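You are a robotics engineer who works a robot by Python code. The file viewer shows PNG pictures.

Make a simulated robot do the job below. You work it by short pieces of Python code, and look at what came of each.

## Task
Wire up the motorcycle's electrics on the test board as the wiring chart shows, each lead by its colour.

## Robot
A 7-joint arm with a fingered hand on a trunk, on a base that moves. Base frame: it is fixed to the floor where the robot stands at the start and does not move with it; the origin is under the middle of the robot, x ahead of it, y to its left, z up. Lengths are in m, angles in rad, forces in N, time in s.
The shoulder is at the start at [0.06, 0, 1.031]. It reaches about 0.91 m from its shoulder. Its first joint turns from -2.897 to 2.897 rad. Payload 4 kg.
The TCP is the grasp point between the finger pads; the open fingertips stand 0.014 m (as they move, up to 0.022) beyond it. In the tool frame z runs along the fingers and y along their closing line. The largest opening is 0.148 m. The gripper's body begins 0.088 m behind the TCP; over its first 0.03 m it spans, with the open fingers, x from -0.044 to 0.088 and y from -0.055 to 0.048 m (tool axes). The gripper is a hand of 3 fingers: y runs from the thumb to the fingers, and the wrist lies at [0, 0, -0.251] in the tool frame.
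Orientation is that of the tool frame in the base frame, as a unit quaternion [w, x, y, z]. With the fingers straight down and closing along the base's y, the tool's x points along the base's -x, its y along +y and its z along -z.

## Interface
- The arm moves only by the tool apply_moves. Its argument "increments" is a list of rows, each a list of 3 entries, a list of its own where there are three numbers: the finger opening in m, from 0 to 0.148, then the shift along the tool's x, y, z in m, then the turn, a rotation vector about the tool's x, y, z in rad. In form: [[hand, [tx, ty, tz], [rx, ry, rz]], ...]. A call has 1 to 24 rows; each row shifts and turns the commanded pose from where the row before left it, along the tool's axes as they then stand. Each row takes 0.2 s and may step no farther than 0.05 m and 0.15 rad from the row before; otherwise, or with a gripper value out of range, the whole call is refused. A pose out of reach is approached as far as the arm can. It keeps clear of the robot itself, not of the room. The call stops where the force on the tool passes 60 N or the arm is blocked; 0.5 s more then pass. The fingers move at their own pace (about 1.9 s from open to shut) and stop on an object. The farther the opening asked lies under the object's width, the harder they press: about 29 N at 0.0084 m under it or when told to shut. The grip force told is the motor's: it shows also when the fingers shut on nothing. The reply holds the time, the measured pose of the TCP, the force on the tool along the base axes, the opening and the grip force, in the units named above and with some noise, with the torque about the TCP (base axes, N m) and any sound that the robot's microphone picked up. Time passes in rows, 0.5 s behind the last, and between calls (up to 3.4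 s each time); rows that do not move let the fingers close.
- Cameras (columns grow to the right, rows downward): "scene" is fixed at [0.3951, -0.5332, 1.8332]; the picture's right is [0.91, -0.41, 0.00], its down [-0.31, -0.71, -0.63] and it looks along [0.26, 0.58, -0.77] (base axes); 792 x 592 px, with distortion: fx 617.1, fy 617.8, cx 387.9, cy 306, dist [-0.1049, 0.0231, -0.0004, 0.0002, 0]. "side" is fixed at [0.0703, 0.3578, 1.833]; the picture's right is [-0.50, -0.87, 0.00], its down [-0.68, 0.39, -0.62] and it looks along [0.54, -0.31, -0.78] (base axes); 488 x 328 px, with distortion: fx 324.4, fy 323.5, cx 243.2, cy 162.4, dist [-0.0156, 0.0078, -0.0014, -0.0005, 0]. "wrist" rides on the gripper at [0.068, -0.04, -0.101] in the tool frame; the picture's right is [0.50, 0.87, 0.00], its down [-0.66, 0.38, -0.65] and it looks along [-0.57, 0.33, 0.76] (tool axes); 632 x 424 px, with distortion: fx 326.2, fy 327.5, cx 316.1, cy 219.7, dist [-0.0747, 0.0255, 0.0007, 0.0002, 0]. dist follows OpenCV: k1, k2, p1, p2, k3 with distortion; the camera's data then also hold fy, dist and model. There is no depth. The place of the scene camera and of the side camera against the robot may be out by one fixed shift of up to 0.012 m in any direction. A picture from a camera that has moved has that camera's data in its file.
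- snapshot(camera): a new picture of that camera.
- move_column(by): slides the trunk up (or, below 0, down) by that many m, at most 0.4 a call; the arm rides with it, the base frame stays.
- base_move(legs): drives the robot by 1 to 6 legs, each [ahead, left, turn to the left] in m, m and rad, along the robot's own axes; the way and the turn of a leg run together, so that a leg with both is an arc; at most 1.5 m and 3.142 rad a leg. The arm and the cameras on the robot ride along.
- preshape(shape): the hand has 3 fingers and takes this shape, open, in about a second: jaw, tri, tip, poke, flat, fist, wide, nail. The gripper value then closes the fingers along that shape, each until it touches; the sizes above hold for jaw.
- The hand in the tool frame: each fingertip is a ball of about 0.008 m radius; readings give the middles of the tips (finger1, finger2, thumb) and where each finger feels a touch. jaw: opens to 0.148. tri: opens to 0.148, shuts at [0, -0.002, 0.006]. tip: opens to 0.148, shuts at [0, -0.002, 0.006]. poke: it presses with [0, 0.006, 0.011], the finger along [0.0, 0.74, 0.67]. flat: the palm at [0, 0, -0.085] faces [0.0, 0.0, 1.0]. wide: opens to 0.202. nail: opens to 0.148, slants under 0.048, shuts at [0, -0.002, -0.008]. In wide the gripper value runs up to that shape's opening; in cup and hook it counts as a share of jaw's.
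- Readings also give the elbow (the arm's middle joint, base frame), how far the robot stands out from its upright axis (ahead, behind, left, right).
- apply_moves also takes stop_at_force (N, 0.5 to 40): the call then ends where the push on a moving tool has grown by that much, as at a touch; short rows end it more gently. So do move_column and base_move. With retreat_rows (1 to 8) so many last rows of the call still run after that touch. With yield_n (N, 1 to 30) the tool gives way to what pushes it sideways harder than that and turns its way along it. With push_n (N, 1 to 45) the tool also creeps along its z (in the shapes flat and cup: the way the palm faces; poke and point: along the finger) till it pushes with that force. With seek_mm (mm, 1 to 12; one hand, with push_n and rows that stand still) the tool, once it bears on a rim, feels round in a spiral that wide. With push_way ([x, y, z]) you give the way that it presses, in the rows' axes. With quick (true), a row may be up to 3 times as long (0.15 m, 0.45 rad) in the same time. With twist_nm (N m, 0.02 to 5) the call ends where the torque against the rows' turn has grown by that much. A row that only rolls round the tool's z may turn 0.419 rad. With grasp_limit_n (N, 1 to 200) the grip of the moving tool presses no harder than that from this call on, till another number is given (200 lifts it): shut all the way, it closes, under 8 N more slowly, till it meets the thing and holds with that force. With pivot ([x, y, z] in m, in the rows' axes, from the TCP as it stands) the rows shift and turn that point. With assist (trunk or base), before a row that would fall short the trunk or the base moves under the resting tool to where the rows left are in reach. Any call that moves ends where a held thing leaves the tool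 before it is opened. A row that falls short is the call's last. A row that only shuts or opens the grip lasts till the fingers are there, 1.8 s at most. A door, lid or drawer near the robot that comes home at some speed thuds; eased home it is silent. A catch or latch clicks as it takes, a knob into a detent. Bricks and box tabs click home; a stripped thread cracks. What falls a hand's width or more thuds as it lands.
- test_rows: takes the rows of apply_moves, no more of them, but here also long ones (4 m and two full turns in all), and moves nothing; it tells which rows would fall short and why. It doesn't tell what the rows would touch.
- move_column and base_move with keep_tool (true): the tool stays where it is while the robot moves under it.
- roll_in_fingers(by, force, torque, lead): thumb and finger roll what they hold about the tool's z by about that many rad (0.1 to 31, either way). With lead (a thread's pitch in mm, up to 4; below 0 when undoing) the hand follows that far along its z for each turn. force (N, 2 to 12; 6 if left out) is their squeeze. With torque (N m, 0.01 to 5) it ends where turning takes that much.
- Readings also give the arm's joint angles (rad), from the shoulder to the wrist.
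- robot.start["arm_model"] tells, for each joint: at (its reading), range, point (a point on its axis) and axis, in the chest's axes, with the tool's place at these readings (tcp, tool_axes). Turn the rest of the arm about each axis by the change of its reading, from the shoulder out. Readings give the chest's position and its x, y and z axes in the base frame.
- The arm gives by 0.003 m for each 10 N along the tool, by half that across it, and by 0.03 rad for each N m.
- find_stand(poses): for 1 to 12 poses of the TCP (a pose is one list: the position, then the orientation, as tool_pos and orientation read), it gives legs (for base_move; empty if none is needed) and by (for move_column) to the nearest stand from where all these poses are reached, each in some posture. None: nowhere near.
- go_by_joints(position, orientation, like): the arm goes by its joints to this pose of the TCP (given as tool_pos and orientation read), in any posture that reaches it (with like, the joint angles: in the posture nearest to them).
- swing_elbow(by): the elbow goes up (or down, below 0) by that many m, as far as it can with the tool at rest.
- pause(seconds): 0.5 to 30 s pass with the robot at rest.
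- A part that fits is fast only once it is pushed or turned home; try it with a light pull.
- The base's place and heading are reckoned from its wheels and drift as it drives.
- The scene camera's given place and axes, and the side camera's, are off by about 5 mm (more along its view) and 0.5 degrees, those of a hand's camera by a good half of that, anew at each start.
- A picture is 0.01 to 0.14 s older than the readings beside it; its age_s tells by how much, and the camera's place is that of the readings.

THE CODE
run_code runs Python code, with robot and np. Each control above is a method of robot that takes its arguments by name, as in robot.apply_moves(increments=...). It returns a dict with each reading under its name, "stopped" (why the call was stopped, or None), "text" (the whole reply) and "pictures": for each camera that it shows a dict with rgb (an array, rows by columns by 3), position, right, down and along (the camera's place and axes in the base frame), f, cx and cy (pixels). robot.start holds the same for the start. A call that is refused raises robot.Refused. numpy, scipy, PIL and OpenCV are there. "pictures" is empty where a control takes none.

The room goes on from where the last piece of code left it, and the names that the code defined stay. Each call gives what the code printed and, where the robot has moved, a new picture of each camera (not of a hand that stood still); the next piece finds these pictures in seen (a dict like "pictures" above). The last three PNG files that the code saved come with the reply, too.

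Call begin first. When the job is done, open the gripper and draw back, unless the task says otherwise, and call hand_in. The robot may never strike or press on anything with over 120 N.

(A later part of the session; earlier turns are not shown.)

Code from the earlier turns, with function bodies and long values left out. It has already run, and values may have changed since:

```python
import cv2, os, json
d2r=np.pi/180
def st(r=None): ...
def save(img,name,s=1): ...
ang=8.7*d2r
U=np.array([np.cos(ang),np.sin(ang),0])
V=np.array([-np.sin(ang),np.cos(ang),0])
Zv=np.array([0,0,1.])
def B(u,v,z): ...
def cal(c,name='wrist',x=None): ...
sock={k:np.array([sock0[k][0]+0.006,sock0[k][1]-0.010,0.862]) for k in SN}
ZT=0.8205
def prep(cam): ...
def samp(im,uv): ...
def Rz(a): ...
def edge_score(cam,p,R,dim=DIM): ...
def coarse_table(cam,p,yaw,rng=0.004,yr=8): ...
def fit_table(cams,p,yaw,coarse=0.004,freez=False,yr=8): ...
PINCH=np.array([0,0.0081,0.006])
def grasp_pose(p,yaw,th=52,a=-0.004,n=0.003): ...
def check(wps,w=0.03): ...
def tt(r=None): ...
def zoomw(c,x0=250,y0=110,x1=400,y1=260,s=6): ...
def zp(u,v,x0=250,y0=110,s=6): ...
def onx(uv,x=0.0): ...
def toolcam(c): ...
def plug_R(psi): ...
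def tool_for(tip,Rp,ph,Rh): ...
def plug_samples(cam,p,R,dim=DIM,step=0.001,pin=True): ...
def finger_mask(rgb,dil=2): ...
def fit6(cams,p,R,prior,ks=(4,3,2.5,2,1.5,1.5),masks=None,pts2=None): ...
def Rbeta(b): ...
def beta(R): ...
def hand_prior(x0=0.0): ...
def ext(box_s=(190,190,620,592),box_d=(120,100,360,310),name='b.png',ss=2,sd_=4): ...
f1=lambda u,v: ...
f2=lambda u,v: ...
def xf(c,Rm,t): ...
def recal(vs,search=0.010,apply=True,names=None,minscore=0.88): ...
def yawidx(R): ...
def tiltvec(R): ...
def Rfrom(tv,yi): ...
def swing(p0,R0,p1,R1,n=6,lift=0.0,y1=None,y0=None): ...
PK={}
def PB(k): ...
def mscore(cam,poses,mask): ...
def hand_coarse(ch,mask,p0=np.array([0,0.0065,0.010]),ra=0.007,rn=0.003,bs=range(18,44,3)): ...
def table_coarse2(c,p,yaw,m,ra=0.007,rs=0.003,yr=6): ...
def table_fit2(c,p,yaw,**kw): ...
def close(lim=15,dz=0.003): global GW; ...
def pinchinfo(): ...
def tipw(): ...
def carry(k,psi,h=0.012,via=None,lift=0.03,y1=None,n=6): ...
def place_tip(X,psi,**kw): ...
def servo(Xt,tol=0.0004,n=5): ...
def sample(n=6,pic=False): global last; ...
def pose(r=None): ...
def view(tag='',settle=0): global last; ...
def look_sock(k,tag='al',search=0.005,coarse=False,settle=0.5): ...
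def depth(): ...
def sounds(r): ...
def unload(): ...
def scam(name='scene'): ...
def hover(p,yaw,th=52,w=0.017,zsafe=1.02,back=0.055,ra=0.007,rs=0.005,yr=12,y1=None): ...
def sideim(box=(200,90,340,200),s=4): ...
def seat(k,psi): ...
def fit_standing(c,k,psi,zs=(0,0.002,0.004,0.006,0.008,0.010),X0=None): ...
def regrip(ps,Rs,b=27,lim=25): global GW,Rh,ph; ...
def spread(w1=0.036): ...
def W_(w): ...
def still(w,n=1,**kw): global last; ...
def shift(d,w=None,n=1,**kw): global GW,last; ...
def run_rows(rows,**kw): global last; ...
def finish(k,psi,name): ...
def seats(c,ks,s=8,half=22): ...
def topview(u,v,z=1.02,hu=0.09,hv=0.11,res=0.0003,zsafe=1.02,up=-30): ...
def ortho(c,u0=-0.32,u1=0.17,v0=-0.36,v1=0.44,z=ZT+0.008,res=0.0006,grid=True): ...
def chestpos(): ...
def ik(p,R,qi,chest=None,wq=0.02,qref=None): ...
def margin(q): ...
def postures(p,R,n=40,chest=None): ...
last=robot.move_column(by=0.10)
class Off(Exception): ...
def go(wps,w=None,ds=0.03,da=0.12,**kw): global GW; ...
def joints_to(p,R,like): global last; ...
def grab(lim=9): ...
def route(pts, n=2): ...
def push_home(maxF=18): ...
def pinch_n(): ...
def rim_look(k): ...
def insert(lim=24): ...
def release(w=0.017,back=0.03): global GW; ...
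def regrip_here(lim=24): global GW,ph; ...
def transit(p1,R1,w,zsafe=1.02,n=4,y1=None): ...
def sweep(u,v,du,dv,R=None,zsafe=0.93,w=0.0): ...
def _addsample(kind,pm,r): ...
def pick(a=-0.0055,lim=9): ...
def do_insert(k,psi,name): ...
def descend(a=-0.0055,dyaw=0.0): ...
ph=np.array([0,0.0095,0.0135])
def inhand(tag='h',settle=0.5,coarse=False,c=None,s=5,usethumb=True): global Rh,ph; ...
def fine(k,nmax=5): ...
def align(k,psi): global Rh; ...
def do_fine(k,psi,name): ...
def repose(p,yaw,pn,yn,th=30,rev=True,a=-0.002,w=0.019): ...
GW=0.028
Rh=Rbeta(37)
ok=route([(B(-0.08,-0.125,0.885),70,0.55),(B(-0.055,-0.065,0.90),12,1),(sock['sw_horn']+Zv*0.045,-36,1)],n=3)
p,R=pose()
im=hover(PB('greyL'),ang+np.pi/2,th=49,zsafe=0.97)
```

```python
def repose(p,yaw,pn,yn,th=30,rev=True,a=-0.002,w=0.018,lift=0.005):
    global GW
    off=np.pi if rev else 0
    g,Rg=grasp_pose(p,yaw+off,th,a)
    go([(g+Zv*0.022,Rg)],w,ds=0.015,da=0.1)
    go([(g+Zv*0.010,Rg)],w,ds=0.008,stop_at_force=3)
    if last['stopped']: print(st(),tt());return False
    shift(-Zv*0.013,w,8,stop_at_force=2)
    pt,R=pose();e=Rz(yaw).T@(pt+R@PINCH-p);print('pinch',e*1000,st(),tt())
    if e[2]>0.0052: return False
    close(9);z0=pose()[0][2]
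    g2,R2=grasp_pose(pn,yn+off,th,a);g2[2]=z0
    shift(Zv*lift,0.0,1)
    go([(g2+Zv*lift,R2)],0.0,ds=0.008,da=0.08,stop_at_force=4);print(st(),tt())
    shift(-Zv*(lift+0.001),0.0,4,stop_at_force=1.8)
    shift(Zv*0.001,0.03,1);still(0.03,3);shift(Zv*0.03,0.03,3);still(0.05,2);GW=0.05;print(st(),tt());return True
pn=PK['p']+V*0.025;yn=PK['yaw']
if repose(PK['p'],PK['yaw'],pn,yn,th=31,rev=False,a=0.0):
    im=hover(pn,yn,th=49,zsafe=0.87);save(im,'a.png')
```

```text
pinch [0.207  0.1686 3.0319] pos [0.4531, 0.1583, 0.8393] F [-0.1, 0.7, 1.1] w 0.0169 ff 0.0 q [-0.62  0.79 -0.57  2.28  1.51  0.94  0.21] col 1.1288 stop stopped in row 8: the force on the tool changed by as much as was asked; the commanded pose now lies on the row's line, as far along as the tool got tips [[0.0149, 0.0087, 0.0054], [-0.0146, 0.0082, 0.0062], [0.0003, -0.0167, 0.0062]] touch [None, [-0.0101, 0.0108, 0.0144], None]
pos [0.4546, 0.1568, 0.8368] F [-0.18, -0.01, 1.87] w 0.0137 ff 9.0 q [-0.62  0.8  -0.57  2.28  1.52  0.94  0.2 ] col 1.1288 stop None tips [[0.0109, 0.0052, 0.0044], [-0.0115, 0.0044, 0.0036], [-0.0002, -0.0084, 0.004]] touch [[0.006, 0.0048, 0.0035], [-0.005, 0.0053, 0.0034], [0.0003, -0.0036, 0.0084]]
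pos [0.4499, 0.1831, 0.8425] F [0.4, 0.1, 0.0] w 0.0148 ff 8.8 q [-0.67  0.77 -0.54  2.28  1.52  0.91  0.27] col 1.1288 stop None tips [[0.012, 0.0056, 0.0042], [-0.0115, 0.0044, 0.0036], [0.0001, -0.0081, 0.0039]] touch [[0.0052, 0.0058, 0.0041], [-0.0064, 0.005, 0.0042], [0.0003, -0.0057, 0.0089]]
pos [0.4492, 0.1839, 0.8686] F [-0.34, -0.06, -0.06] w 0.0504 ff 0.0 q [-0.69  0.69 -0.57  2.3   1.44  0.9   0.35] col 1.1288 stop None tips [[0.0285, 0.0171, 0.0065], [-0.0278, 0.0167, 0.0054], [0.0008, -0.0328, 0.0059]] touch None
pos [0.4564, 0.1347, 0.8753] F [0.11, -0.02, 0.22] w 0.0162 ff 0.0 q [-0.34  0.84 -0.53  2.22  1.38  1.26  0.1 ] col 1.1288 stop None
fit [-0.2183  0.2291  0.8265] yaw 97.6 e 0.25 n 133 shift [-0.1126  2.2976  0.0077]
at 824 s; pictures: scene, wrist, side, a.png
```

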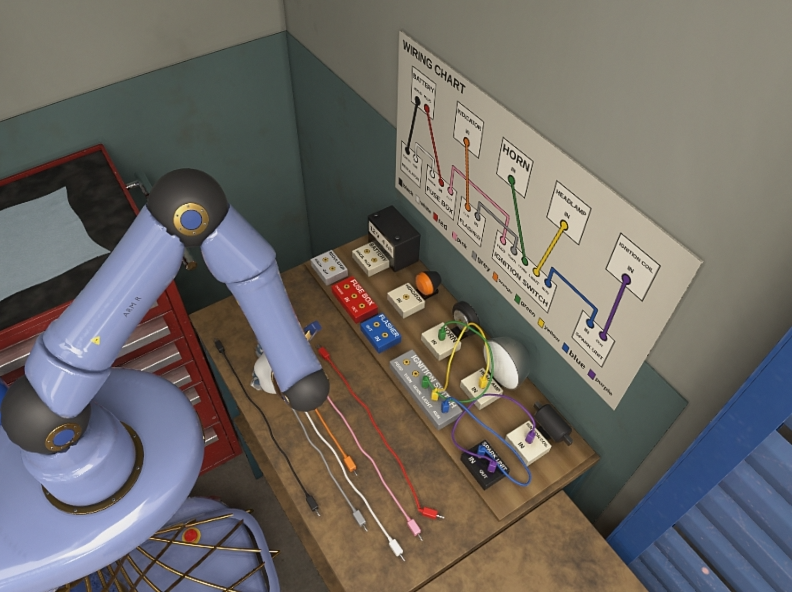

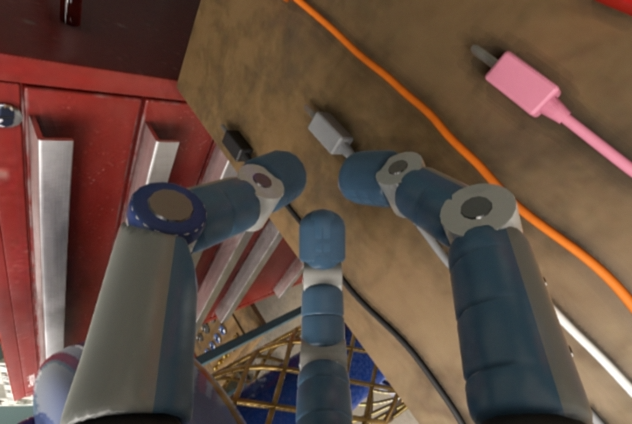

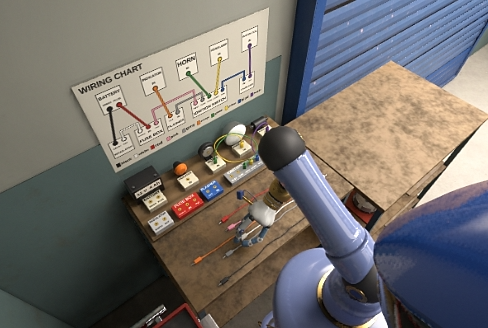

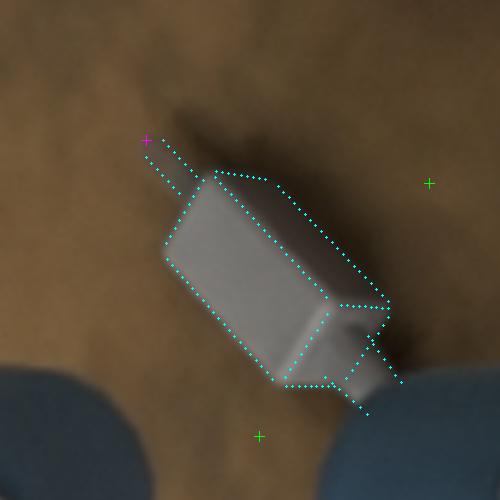

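```python
ok,ims=pick();print(ok,tt())
save(np.hstack([cv2.resize(i,(400,400)) for i in ims]),'a.png')
```

```text
refit shift(plug frame) [0.8936 0.7827 0.007 ] yaw 98.4 e 0.24 n 87
pos [0.4503, 0.1776, 0.8374] F [-0.5, -0.5, -0.4] w 0.0168 ff 0.0 q [-0.39  0.93 -0.44  2.21  1.53  1.21  0.05] col 1.1303 stop stopped in row 8: the force on the tool changed by as much as was asked; the commanded pose now lies on the row's line, as far along as the tool got tips [[0.0135, 0.0083, 0.0057], [-0.014, 0.0082, 0.0057], [0.0007, -0.0172, 0.006]] touch None
pinch in plug frame [-6.1286 -0.0373  2.3564]
pos [0.4495, 0.1765, 0.8342] F [-0.03, -0.21, -0.14] w 0.0144 ff 9.2 q [-0.39  0.94 -0.43  2.2   1.53  1.21  0.04] col 1.1304 stop None tips [[0.0124, 0.0035, 0.0038], [-0.0121, 0.0042, 0.0048], [0.0002, -0.0077, 0.002]] touch [[0.0062, 0.0038, 0.0041], [-0.0058, 0.0042, 0.0035], [0.0006, -0.0028, 0.0062]]
pos [0.4483, 0.1766, 0.8645] F [-0.5, 0.0, 0.6] w 0.0143 ff 9.4 q [-0.4   0.85 -0.46  2.24  1.48  1.2   0.1 ] col 1.1303 stop None
inhand [0.0002 0.0023 0.0102] beta 35.4 [-0.0171 -0.0082] e 0.21 n 63 thumb n 12.9 True tipB [-0.2194  0.2572  0.8542] axis [-0.0096  0.9953]
pinch a,s,n [-5.701   0.1226  2.1932] thumb [-0.8891 -0.0975 12.9399]
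True tips [[0.0124, 0.0035, 0.0038], [-0.0121, 0.0042, 0.0048], [0.0002, -0.0077, 0.002]] touch [[0.0071, 0.0045, 0.0041], [-0.0054, 0.0038, 0.0037], [0.0003, -0.0018, 0.0075]]
at 833 s; pictures: scene, wrist, side, a.png
```

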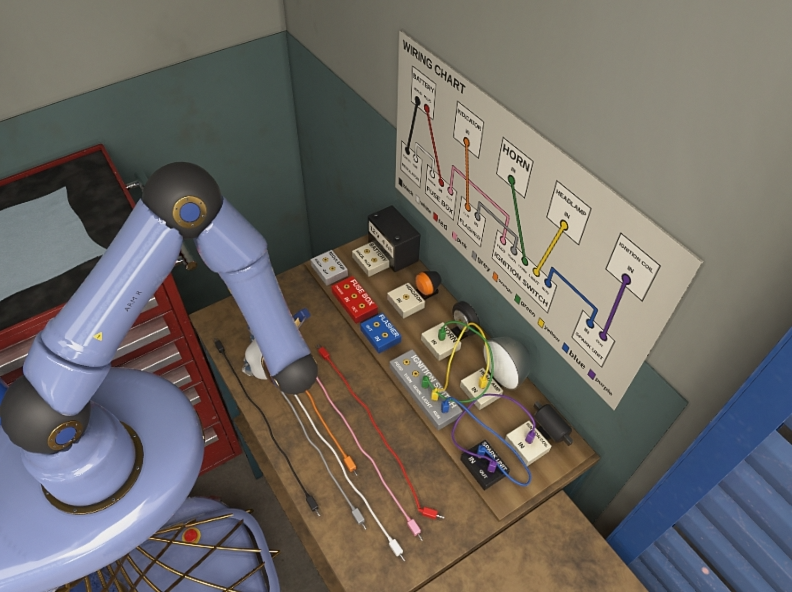

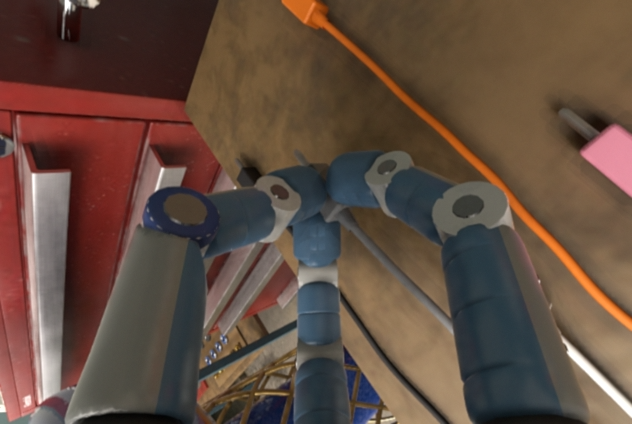

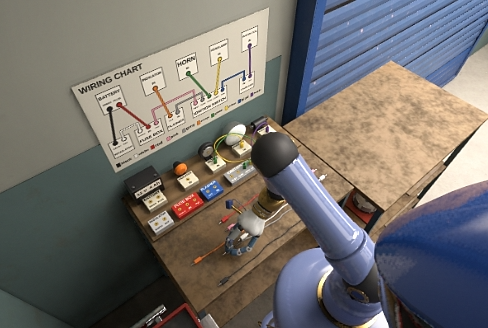

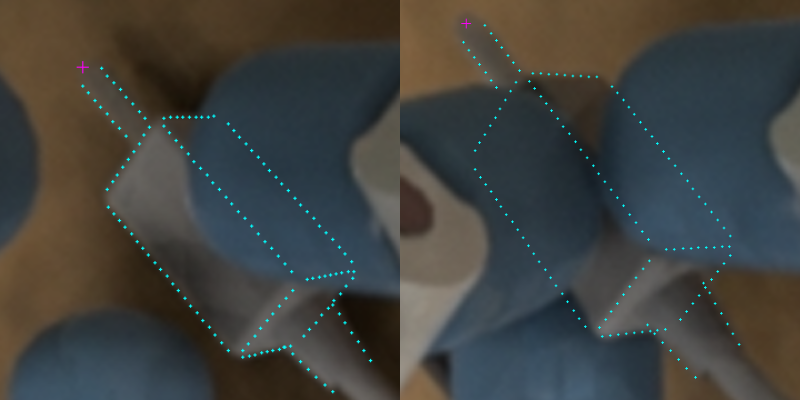

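```python
def release(back=0.03):
    global GW
    wh=last['gripper_width'];w=max(0.017,wh+0.011)
    for i in range(5):
        F=np.array(last['force'])
        if abs(F[2])<1.8 and np.linalg.norm(F[:2])<2.5: break
        shift(np.r_[F[:2]*0.00018,np.clip(F[2]*0.00028,-0.003,0.004)],0.0,1)
    if last['force'][2]>-0.8: shift(Zv*0.001,0.0,1)
    print('pull',last['force'],'depth %.1f'%depth(),sounds(last))
    p,R=pose();h=R[:,2].copy();h[2]=0;h/=np.linalg.norm(h)
    up=0.003+np.clip(depth()-13.5,0,4)/1000
    shift(Zv*0.0,w-0.004,1);shift(Zv*up,w-0.001,2);GW=w;print('open',last['force'],last['gripper_width'],tt(),sounds(last))
    for d,n in ((-h*back*0.6+Zv*0.008,3),(-h*back*0.4+Zv*0.015,2)):
        shift(d,w,n,stop_at_force=4)
        if last['stopped'] or sounds(last): print(st(),tt(),sounds(last));return False
    print('clear',last['force'],last.get('touch'));return True
def regrip_here(lim=24):
    global ph,GW
    w=max(0.016,last['gripper_width']+0.011)
    p,R=pose();tgt=np.array([0,0.0055,0.0052])-0.0018*Rh[:,2]+0.0068*Rh[:,0]
    d=ph-tgt;d[0]=0;F=np.array(last['force'])
    still(w,3);GW=w
    shift(R@d+Zv*np.clip(F[2],0,8)*0.0003,w,2);print('regrip open',last['force'],last.get('touch'))
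    GW=0.0;still(0.0,3,grasp_limit_n=lim);ph=tgt;print('regrip closed',last['force'],last['gripper_width'],tt())
ok=route([(B(-0.19,0.20,0.92),-65,0.6),(B(-0.10,0.11,0.94),-40,1),(sock['sw_turn']+Zv*0.05,-36,1)],n=3)
print(ok,tt())
c,im=inhand(coarse=True);pinchinfo();save(im,'a.png')
```

```text
pos [0.6975, 0.01, 0.9379] F [-0.7, -0.5, 0.8] w 0.0141 ff 9.0 q [-0.85  0.83 -0.83  1.86  0.29  0.26  0.69] col 1.1304 stop None
True tips [[0.0111, 0.0041, 0.004], [-0.011, 0.0039, 0.0047], [0.0005, -0.0068, 0.0026]] touch [[0.0058, 0.0038, 0.0053], [-0.0069, 0.0041, 0.0038], [-0.0007, -0.0024, 0.007]]
inhand [0.0001 0.0033 0.0106] beta 37.1 [-0.0075 -0.0081] e 0.25 n 61 thumb n 12.9 True tipB [0.0066 0.0172 0.9051] axis [-0.0262  0.0107]
pinch a,s,n [-5.9773 -0.0133  2.7169] thumb [-0.247  -0.4883 12.8592]
at 839 s; pictures: scene, wrist, side, a.png
```

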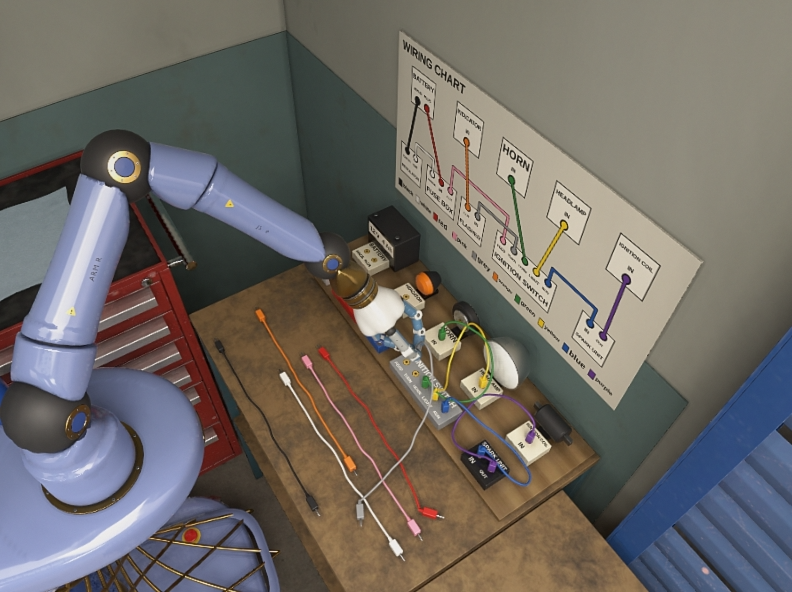

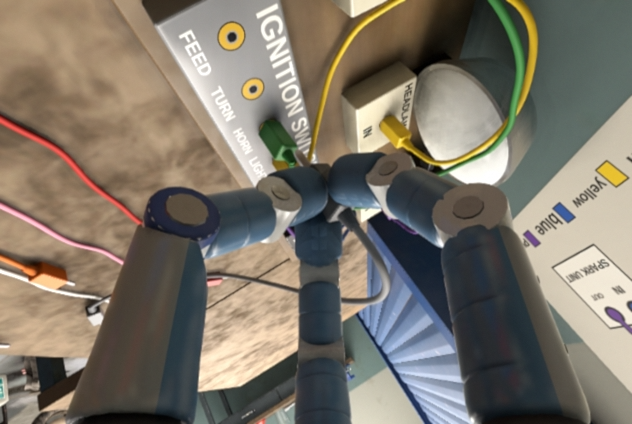

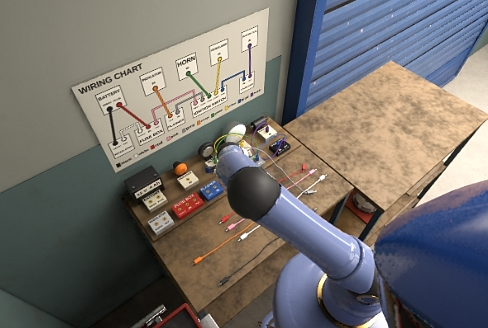

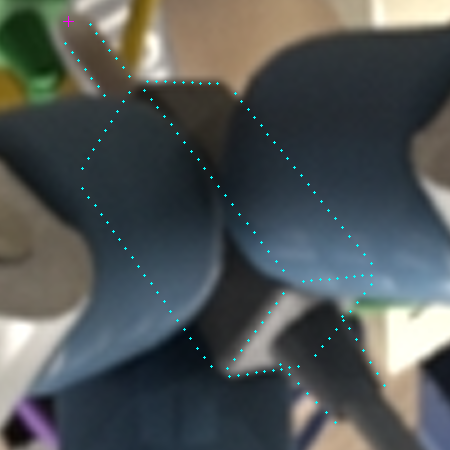

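```python
do_insert('sw_turn',-36,'grey')
```

```text
inhand [0.0001 0.0032 0.0106] beta 37.1 [-0.0048 -0.0074] e 0.29 n 64 thumb n 12.8 True tipB [0.0066 0.0173 0.905 ] axis [-0.0244  0.0128]
inhand [-0.0002  0.0027  0.0109] beta 38.6 [0.0012 0.0073] e 0.24 n 63 thumb n 12.6 True tipB [0.0073 0.0169 0.8651] axis [-0.0127  0.0259]
   socket seen at offset [ 1.4 -2. ] score 0.97 tip-socket (u,v,z) mm [-0.647   2.2148 11.497 ] 5
inhand [0.     0.003  0.0108] beta 37.6 [-0.0002 -0.0033] e 0.26 n 67 thumb n 12.8 True tipB [0.0087 0.0143 0.8598] axis [-0.001   0.0132]
   socket seen at offset [ 1.4 -3.2] score 0.97 tip-socket (u,v,z) mm [0.6743 0.876  6.2052] 7
inhand [0.0001 0.0031 0.0108] beta 37.4 [0.0058 0.0262] e 0.27 n 72 thumb n 12.9 True tipB [0.008  0.0138 0.8562] axis [0.0063 0.0159]
   socket seen at offset [ 0.6 -2.6] score 0.92 tip-socket (u,v,z) mm [ 0.8098 -0.2055  2.5699] 9
inhand [0.0001 0.0032 0.0106] beta 37.3 [-0.0057  0.0418] e 0.33 n 69 thumb n 12.8 True tipB [0.0087 0.0144 0.8577] axis [-0.0005  0.008 ]
   socket seen at offset [ 1.6 -2.8] score 0.93 tip-socket (u,v,z) mm [0.533  0.5148 4.0916] 11
inhand [0.0001 0.0034 0.0108] beta 35.8 [-0.0103  0.0075] e 0.28 n 60 thumb n 13.1 True tipB [0.008  0.0127 0.8567] axis [ 0.0145 -0.0162]
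   socket seen at offset [ 0.6 -1.8] score 0.95 tip-socket (u,v,z) mm [ 0.8302 -2.1333  3.0625] 13
inhand [0.0003 0.003  0.0104] beta 37.3 [-0.0042  0.0735] e 0.29 n 67 thumb n 12.5 True tipB [0.0073 0.017  0.8578] axis [-0.0016  0.0083]
   socket seen at offset [ 1.6 -1.6] score 0.93 tip-socket (u,v,z) mm [-0.8793  2.0051  4.1866] 15
pinch a,s,n [-5.2136  0.2787  3.9008] thumb [-0.2066  0.6931 12.5246]
NOT INSERTED
at 849 s; pictures: scene, wrist, side, a.png
```

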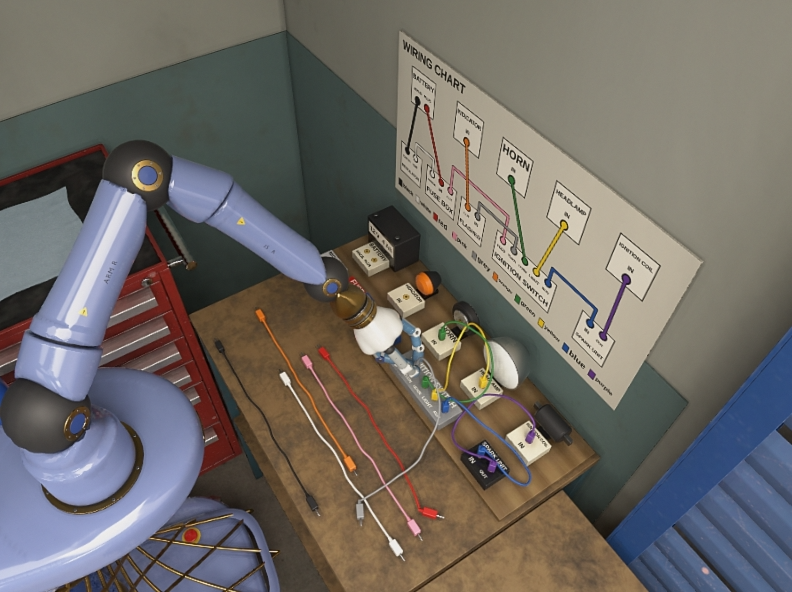

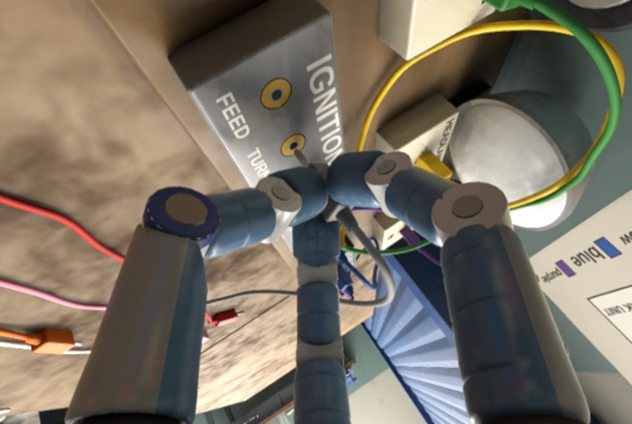

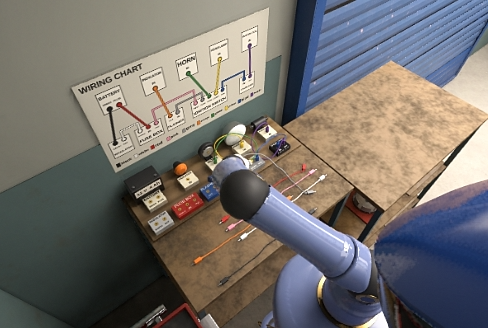

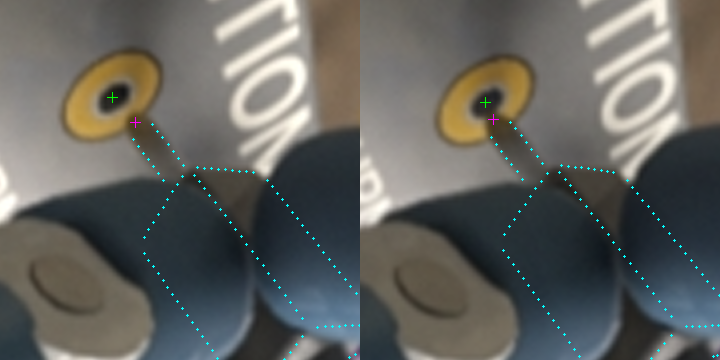

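```python
import io,contextlib
def fine(k,nmax=5,m=3):
    ims=[];ok=False
    for i in range(nmax):
        es=[]
        for j in range(m):
            with contextlib.redirect_stdout(io.StringIO()): X,s,im,tip=look_sock(k,settle=0.5)
            if s<0.7: print('socket not seen',s);return False,ims+[im]
            es.append(X-tip)
            if j==0 and np.linalg.norm(es[0][:2])>0.003: break
        ims.append(im);e=np.mean(es,0);ax=pose()[1]@Rh[:,0];tilt=np.linalg.norm(ax[:2])
        print('err(u,v,z)',np.array([e@U,e@V,e[2]])*1000,'sd',np.std(es,0)*1000,'beta %.1f tilt %.2f s %.2f'%(beta(Rh),tilt,s))
        if np.linalg.norm(e[:2])<0.0008 and -e[2]<0.005: ok=tilt<0.09;break
        d=e+Zv*0.0035;d[:2]*=0.7 if np.linalg.norm(e[:2])<0.0025 else 0.9
        if abs(d[2])<0.001: d[2]=0
        shift(d,0.0,2)
    return ok,ims
do_fine('sw_turn',-36,'grey')
```

```text
err(u,v,z) [ 0.0989  0.8177 -2.8341] sd [0.0779 0.0782 0.1386] beta 36.5 tilt 0.01 s 0.93
err(u,v,z) [ 0.4754  1.2136 -2.9559] sd [0.2399 0.6513 0.1026] beta 36.7 tilt 0.01 s 0.94
err(u,v,z) [-0.4672 -0.4183 -3.5661] sd [0.0736 0.2831 0.1436] beta 37.0 tilt 0.00 s 0.93
pinch a,s,n [-6.2466  0.603   3.2456] thumb [-1.6947  1.0312 13.2161]
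enter [-0.5, -0.3, 3.3] depth 3.4 None
   [-1.6, 1.1, 2.7] 0.0141 depth 4.8
   [-1.8, 2.2, 4.4] 0.0144 depth 7.1 [] 
   [-0.7, 1.1, 6.7] 0.0138 depth 8.6 [] 
   [-2.2, 0.6, 9.6] 0.0142 depth 10.5 [] 
   [-1.6, 1.9, 7.8] 0.0139 depth 13.0 [] 
   [-2.2, 1.4, 9.6] 0.0142 depth 14.9 ['heard: snap'] 
  home [-1.8, 2.8, 10.5] depth 14.9 []
pull [0.5, -0.8, -1.6] depth 13.6 []
open [-0.7, 0.8, -0.7] 0.0221 tips [[0.016, 0.0075, 0.0051], [-0.015, 0.0072, 0.0052], [-0.0004, -0.0128, 0.0035]] touch None []
clear [0.3, -0.1, 1.1] None
seated plug offset [ 0.6715 -1.475  12.0903] e 0.44 n 127
at 870 s; pictures: scene, wrist, side, a.png
```

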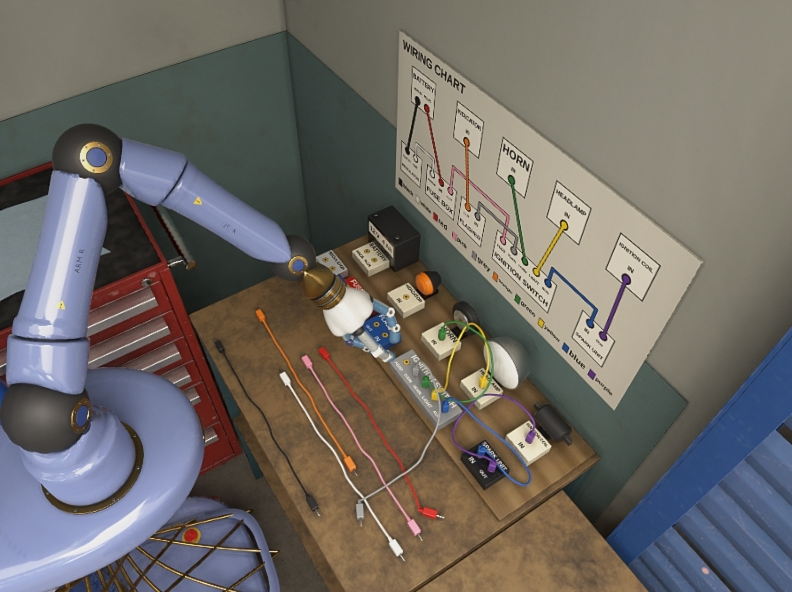

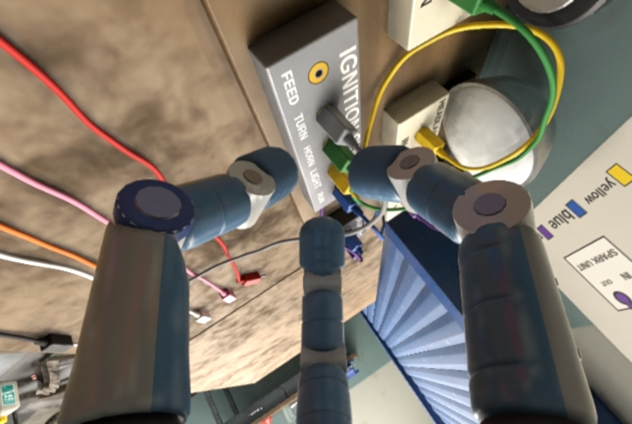

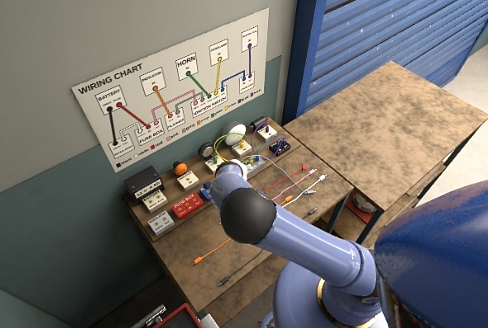

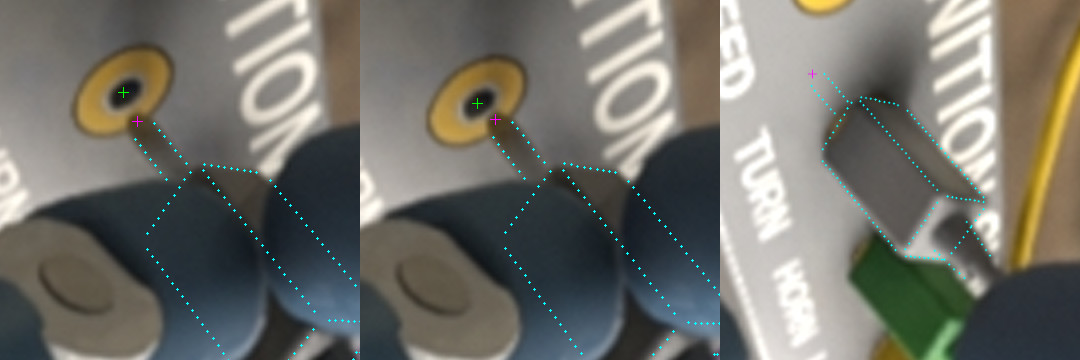

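```python
p,R=pose();go([(p-U*0.05+Zv*0.04,R)],0.05,stop_at_force=5);print(st())
im=hover(PB('pinkL')-V*0.002,ang+np.pi/2,th=49,zsafe=0.97);print(tt())
ok,ims=pick();print(ok,tt())
save(np.hstack([cv2.resize(i,(400,400)) for i in [im]+ims]),'a.png')
```

```text
pos [0.6059, 0.0329, 0.9674] F [-0.5, -0.1, -0.3] w 0.0500 ff 0.0 q [-1.22  0.7  -1.06  2.19  0.3   0.18  0.76] col 1.1303 stop None
pos [0.5384, 0.0876, 0.8752] F [0.15, 0.01, 0.05] w 0.0173 ff 0.0 q [-0.01  0.88 -0.28  1.89  1.11  1.2   0.33] col 1.1305 stop None
fit [-0.1472  0.1674  0.8265] yaw 97.6 e 0.25 n 132 shift [-0.0561  0.6517  0.0107]
tips [[0.0145, 0.0077, 0.0055], [-0.0137, 0.0082, 0.0062], [0.0006, -0.0159, 0.0059]] touch None
refit shift(plug frame) [0.472  0.4102 0.0115] yaw 98.0 e 0.26 n 91
pos [0.5316, 0.1268, 0.8384] F [0.6, 1.1, 1.8] w 0.0168 ff 0.1 q [-0.06  0.95 -0.23  1.92  1.24  1.12  0.27] col 1.1305 stop stopped in row 8: the force on the tool changed by as much as was asked; the commanded pose now lies on the row's line, as far along as the tool got tips [[0.0145, 0.0077, 0.0055], [-0.0137, 0.0082, 0.0062], [0.0006, -0.0159, 0.0059]] touch [[0.0166, 0.0155, 0.0113], [-0.0169, 0.0152, 0.0101], None]
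pinch in plug frame [-5.3731 -0.4792  2.1002]
pos [0.5314, 0.1261, 0.8365] F [-0.09, -0.27, 4.21] w 0.0072 ff 8.8 q [-0.05  0.96 -0.23  1.91  1.24  1.12  0.26] col 1.1305 stop None tips [[0.0119, 0.0052, 0.0053], [-0.0106, 0.0051, 0.0049], [-0.0001, -0.0053, 0.0035]] touch [[0.0055, 0.0039, 0.0045], [-0.0067, 0.0038, 0.0052], [0.0002, -0.0005, 0.0069]]
pos [0.5309, 0.1263, 0.8642] F [0.0, 0.0, -0.1] w 0.0064 ff 9.4 q [-0.07  0.88 -0.24  1.95  1.21  1.13  0.31] col 1.1305 stop None
inhand [0.0004 0.0053 0.0106] beta 31.8 [-0.0417  0.021 ] e 0.34 n 73 thumb n 12.8 True tipB [-0.1471  0.1929  0.8502] axis [-0.0226  0.9874]
pinch a,s,n [-4.5991  0.0361  3.0604] thumb [-0.4272  0.8172 12.7717]
True tips [[0.0119, 0.0052, 0.0053], [-0.0106, 0.0051, 0.0049], [-0.0001, -0.0053, 0.0035]] touch [[0.0057, 0.0046, 0.0053], [-0.0061, 0.0056, 0.0046], [-0.0001, 0.0003, 0.0075]]
at 888 s; pictures: scene, wrist, side, a.png
```

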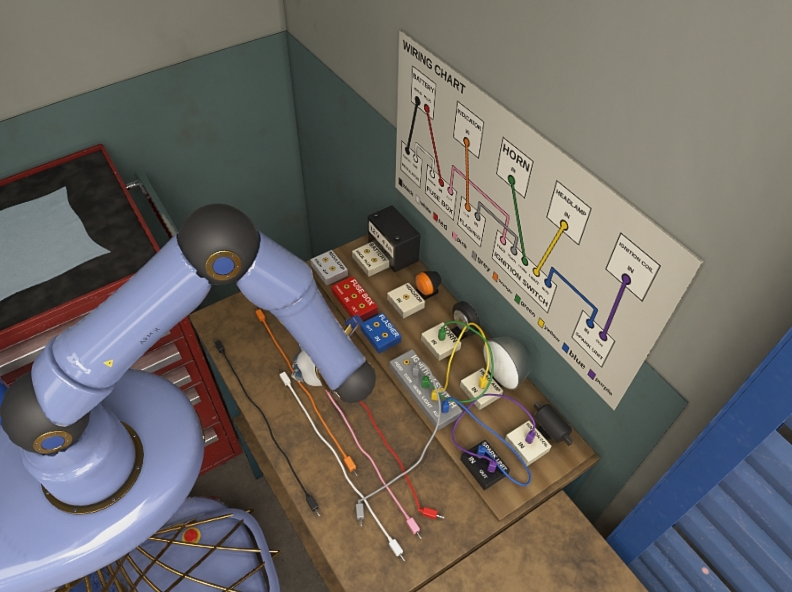

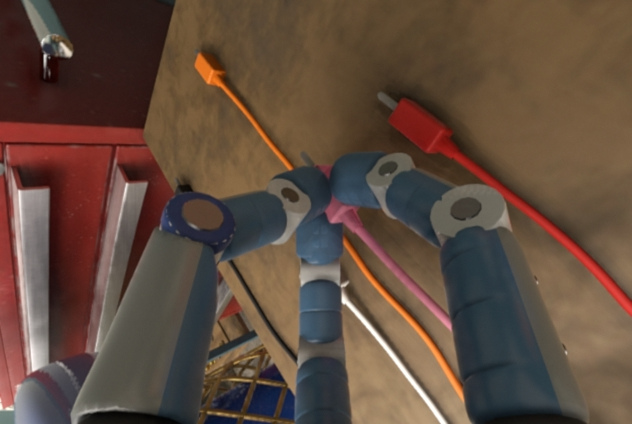

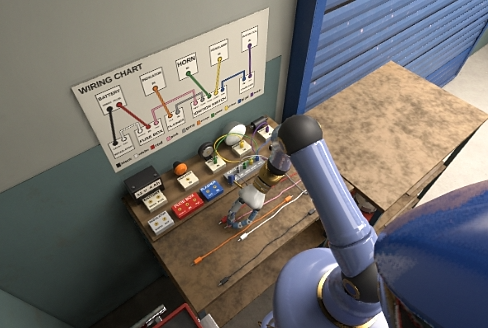

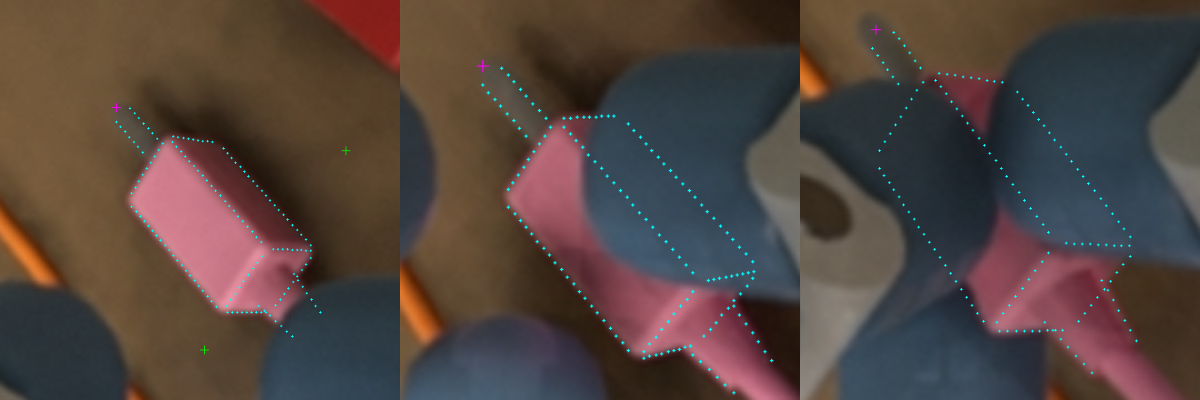

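```python
shift(V*0.03,0.0,4)
ok=route([(B(-0.135,0.20,0.885),-65,0.6),(B(-0.07,0.11,0.90),-40,1),(sock['sw_feed']+Zv*0.04,-36,1)],n=3)
print(ok,tt())
c,im=inhand(coarse=True);pinchinfo();save(im,'a.png')
```

```text
pos [0.6931, 0.0416, 0.9251] F [-0.5, -0.3, -0.1] w 0.0063 ff 9.1 q [-0.83  0.82 -0.74  1.82  0.18  0.32  0.83] col 1.1306 stop None
True tips [[0.0104, 0.004, 0.0046], [-0.0106, 0.0051, 0.0049], [-0.0001, -0.0053, 0.0035]] touch [[0.0064, 0.0052, 0.0051], [-0.0061, 0.005, 0.0043], [0.0002, 0.0003, 0.0075]]
inhand [-0.      0.0059  0.0114] beta 32.0 [-0.0131  0.0223] e 0.30 n 67 thumb n 13.7 True tipB [0.0083 0.0469 0.8926] axis [-0.0064 -0.0136]
pinch a,s,n [-4.8981  0.2197  4.701 ] thumb [-0.7363  0.3657 13.7145]
at 895 s; pictures: scene, wrist, side, a.png
```

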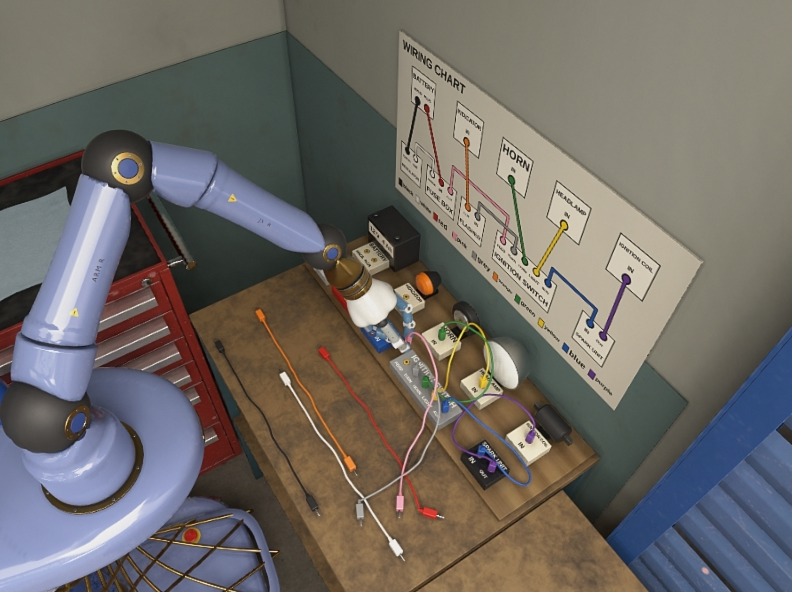

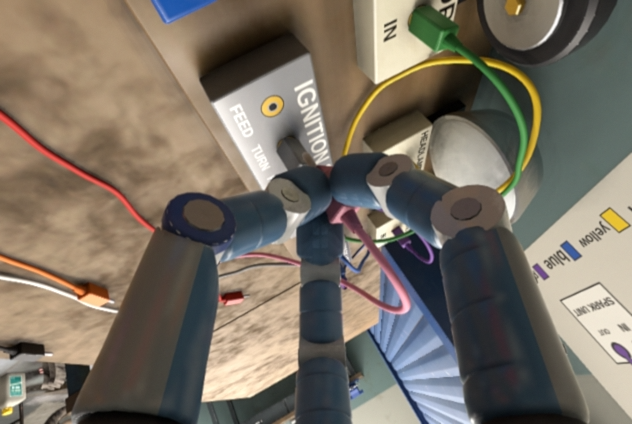

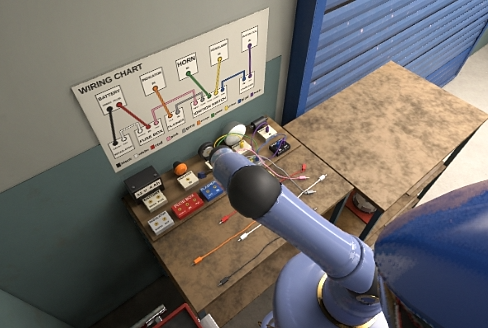

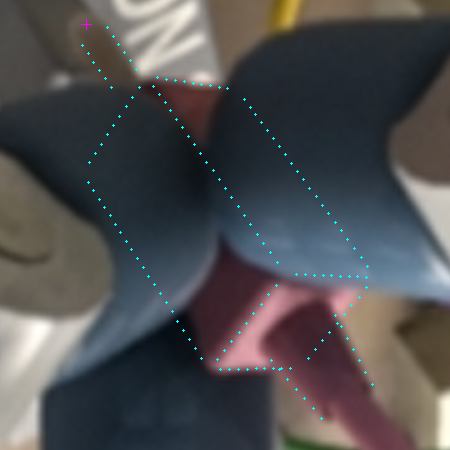

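```python
do_insert('sw_feed',-36,'pink')
```

```text
inhand [-0.0001  0.0059  0.0114] beta 32.0 [-0.0139  0.0167] e 0.31 n 67 thumb n 13.7 True tipB [0.0082 0.0469 0.8926] axis [-0.007 -0.014]
inhand [0.0002 0.0056 0.0105] beta 30.8 [-0.0004  0.0084] e 0.29 n 64 thumb n 13.0 True tipB [0.0066 0.0484 0.866 ] axis [ 0.0195 -0.0009]
   socket seen at offset [-0.4 -1. ] score 0.98 tip-socket (u,v,z) mm [ 0.2904  1.8042 12.3242] 6
err(u,v,z) [ 1.6149 -1.7819 -5.539 ] sd [0.1173 0.1152 0.0006] beta 32.2 tilt 0.01 s 0.93
err(u,v,z) [ 0.3077 -0.1559 -3.6134] sd [0.0529 0.2289 0.244 ] beta 32.1 tilt 0.01 s 0.93
pinch a,s,n [-4.4406  0.3691  3.8201] thumb [-0.2604  0.7624 12.8177]
enter [-0.3, 0.4, 3.4] depth 2.7 None
   [-0.4, 1.1, 3.5] 0.0071 depth 4.5
   [-2.7, 1.7, 4.1] 0.0064 depth 7.4 [] 
   [-0.6, 1.6, 7.0] 0.0061 depth 9.2 [] 
   [-1.4, 1.0, 8.9] 0.0061 depth 9.9 [] 
   [-1.1, 3.1, 7.6] 0.0072 depth 12.8 [] 
   [-1.8, 1.5, 9.8] 0.0062 depth 15.6 ['heard: snap'] 
  home [-2.5, 1.6, 11.7] depth 14.8 []
pull [0.9, 0.9, 0.7] depth 11.6 []
open [-0.2, -0.5, -0.1] 0.0175 tips [[0.0143, 0.0087, 0.0049], [-0.0144, 0.0077, 0.0051], [-0.0006, -0.0144, 0.0052]] touch None []
clear [-0.5, -0.6, -0.3] None
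seated plug offset [ 0.4973 -1.7763 12.0483] e 0.48 n 131
at 915 s; pictures: scene, wrist, side, a.png
```

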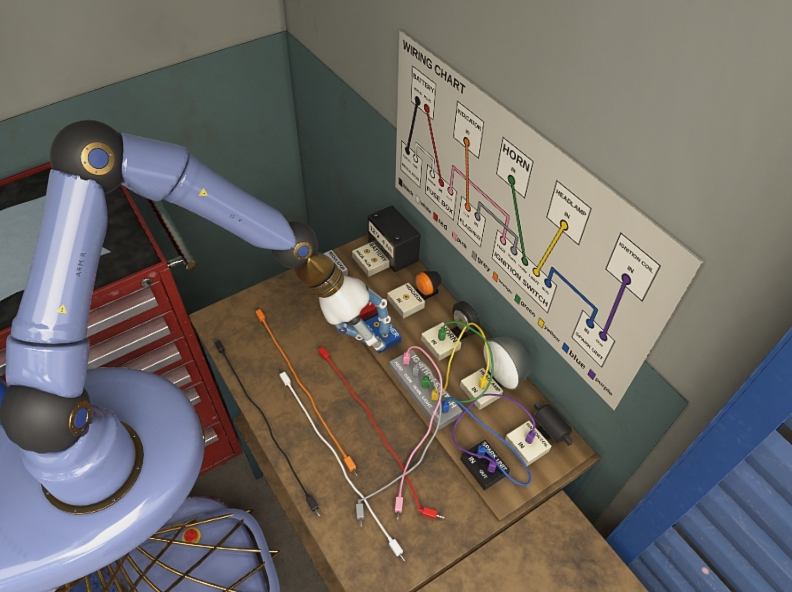

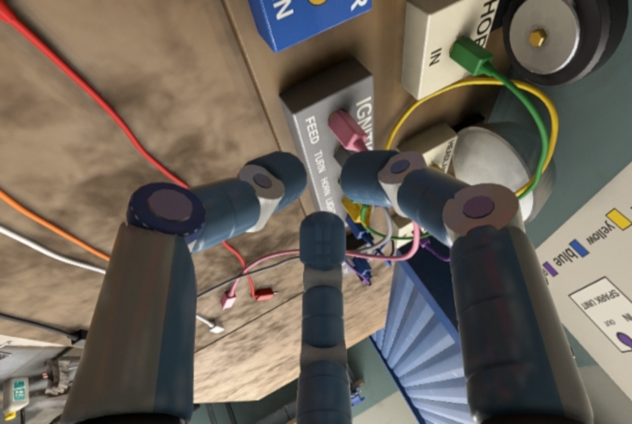

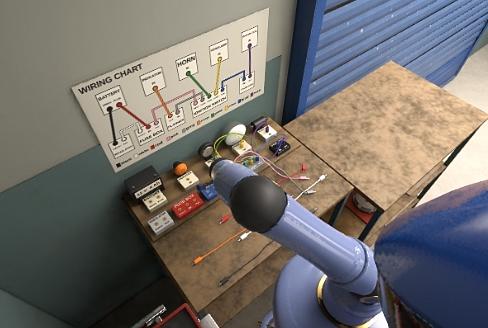

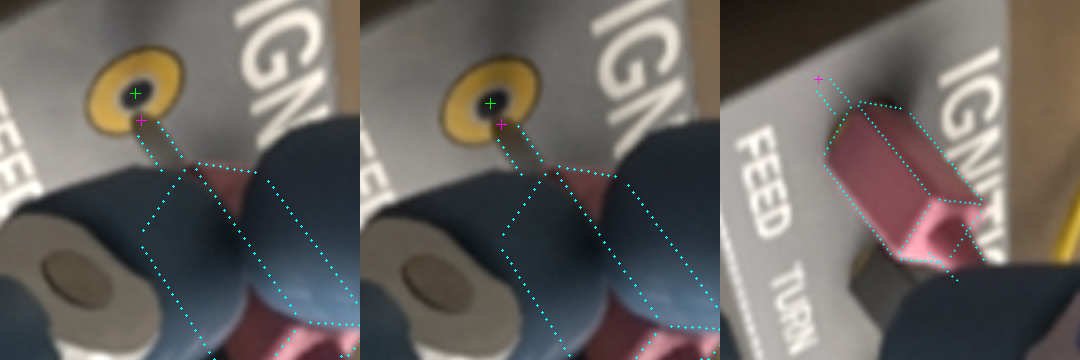

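```python
p,R=pose();go([(p-U*0.06+Zv*0.06,R)],0.05,stop_at_force=5)
r=topview(-0.16,-0.13,z=1.02,hu=0.15,hv=0.15,res=0.0004,up=-10);print(st())
c,im=r;save(im,'a.png')
```

```text
pos [0.5533, -0.166, 1.02] F [0.12, 0.01, -0.2] w 0.1190 ff 0.1 q [ 0.2   0.2  -0.43  2.29  1.24  0.52 -0.08] col 1.1322 stop None
at 923 s; pictures: scene, wrist, side, a.png
```

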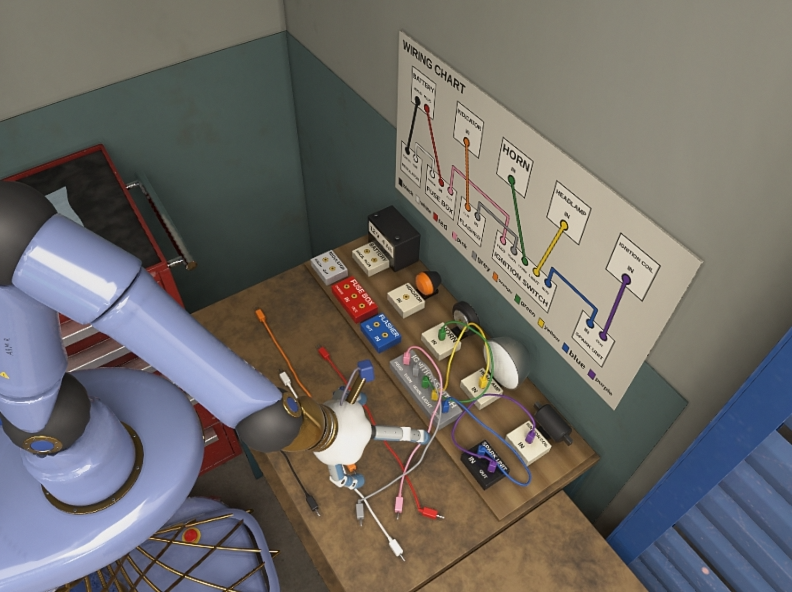

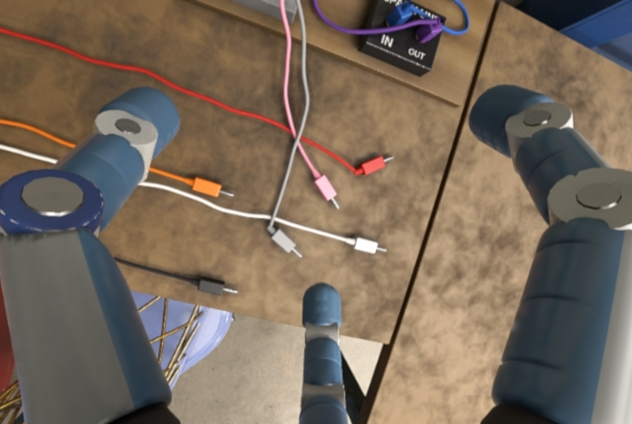

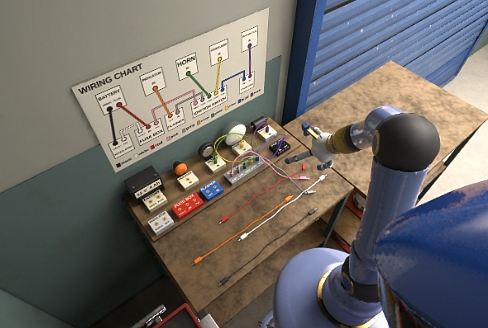

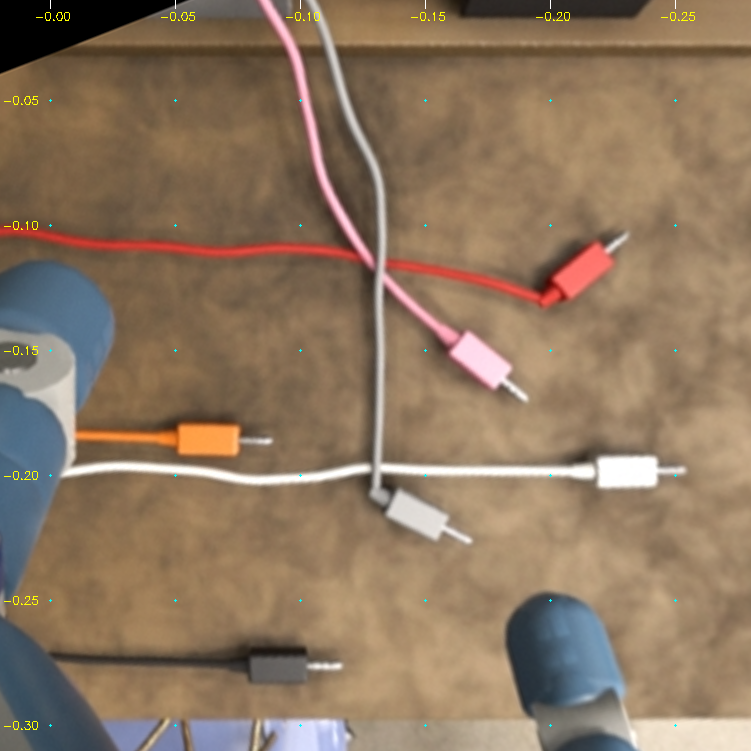

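```python
im=hover(B(-0.2155,-0.147,ZT+0.006),-108*d2r,th=48,zsafe=0.99,yr=15);print(tt())
if im is not None: save(im,'a.png')
```

```text
pos [0.5234, -0.1479, 0.877] F [-0.18, -0.01, -0.14] w 0.0182 ff 0.1 q [-0.42  0.92 -0.43  1.86 -0.57  0.87 -0.7 ] col 1.1323 stop None
fit [-0.2162 -0.1441  0.8265] yaw -108.1 e 0.24 n 126 shift [-1.0974  2.7212 -0.001 ]
tips [[0.0144, 0.0079, 0.0051], [-0.0143, 0.0083, 0.0056], [0.0002, -0.016, 0.0064]] touch None
at 931 s; pictures: scene, wrist, side, a.png
```

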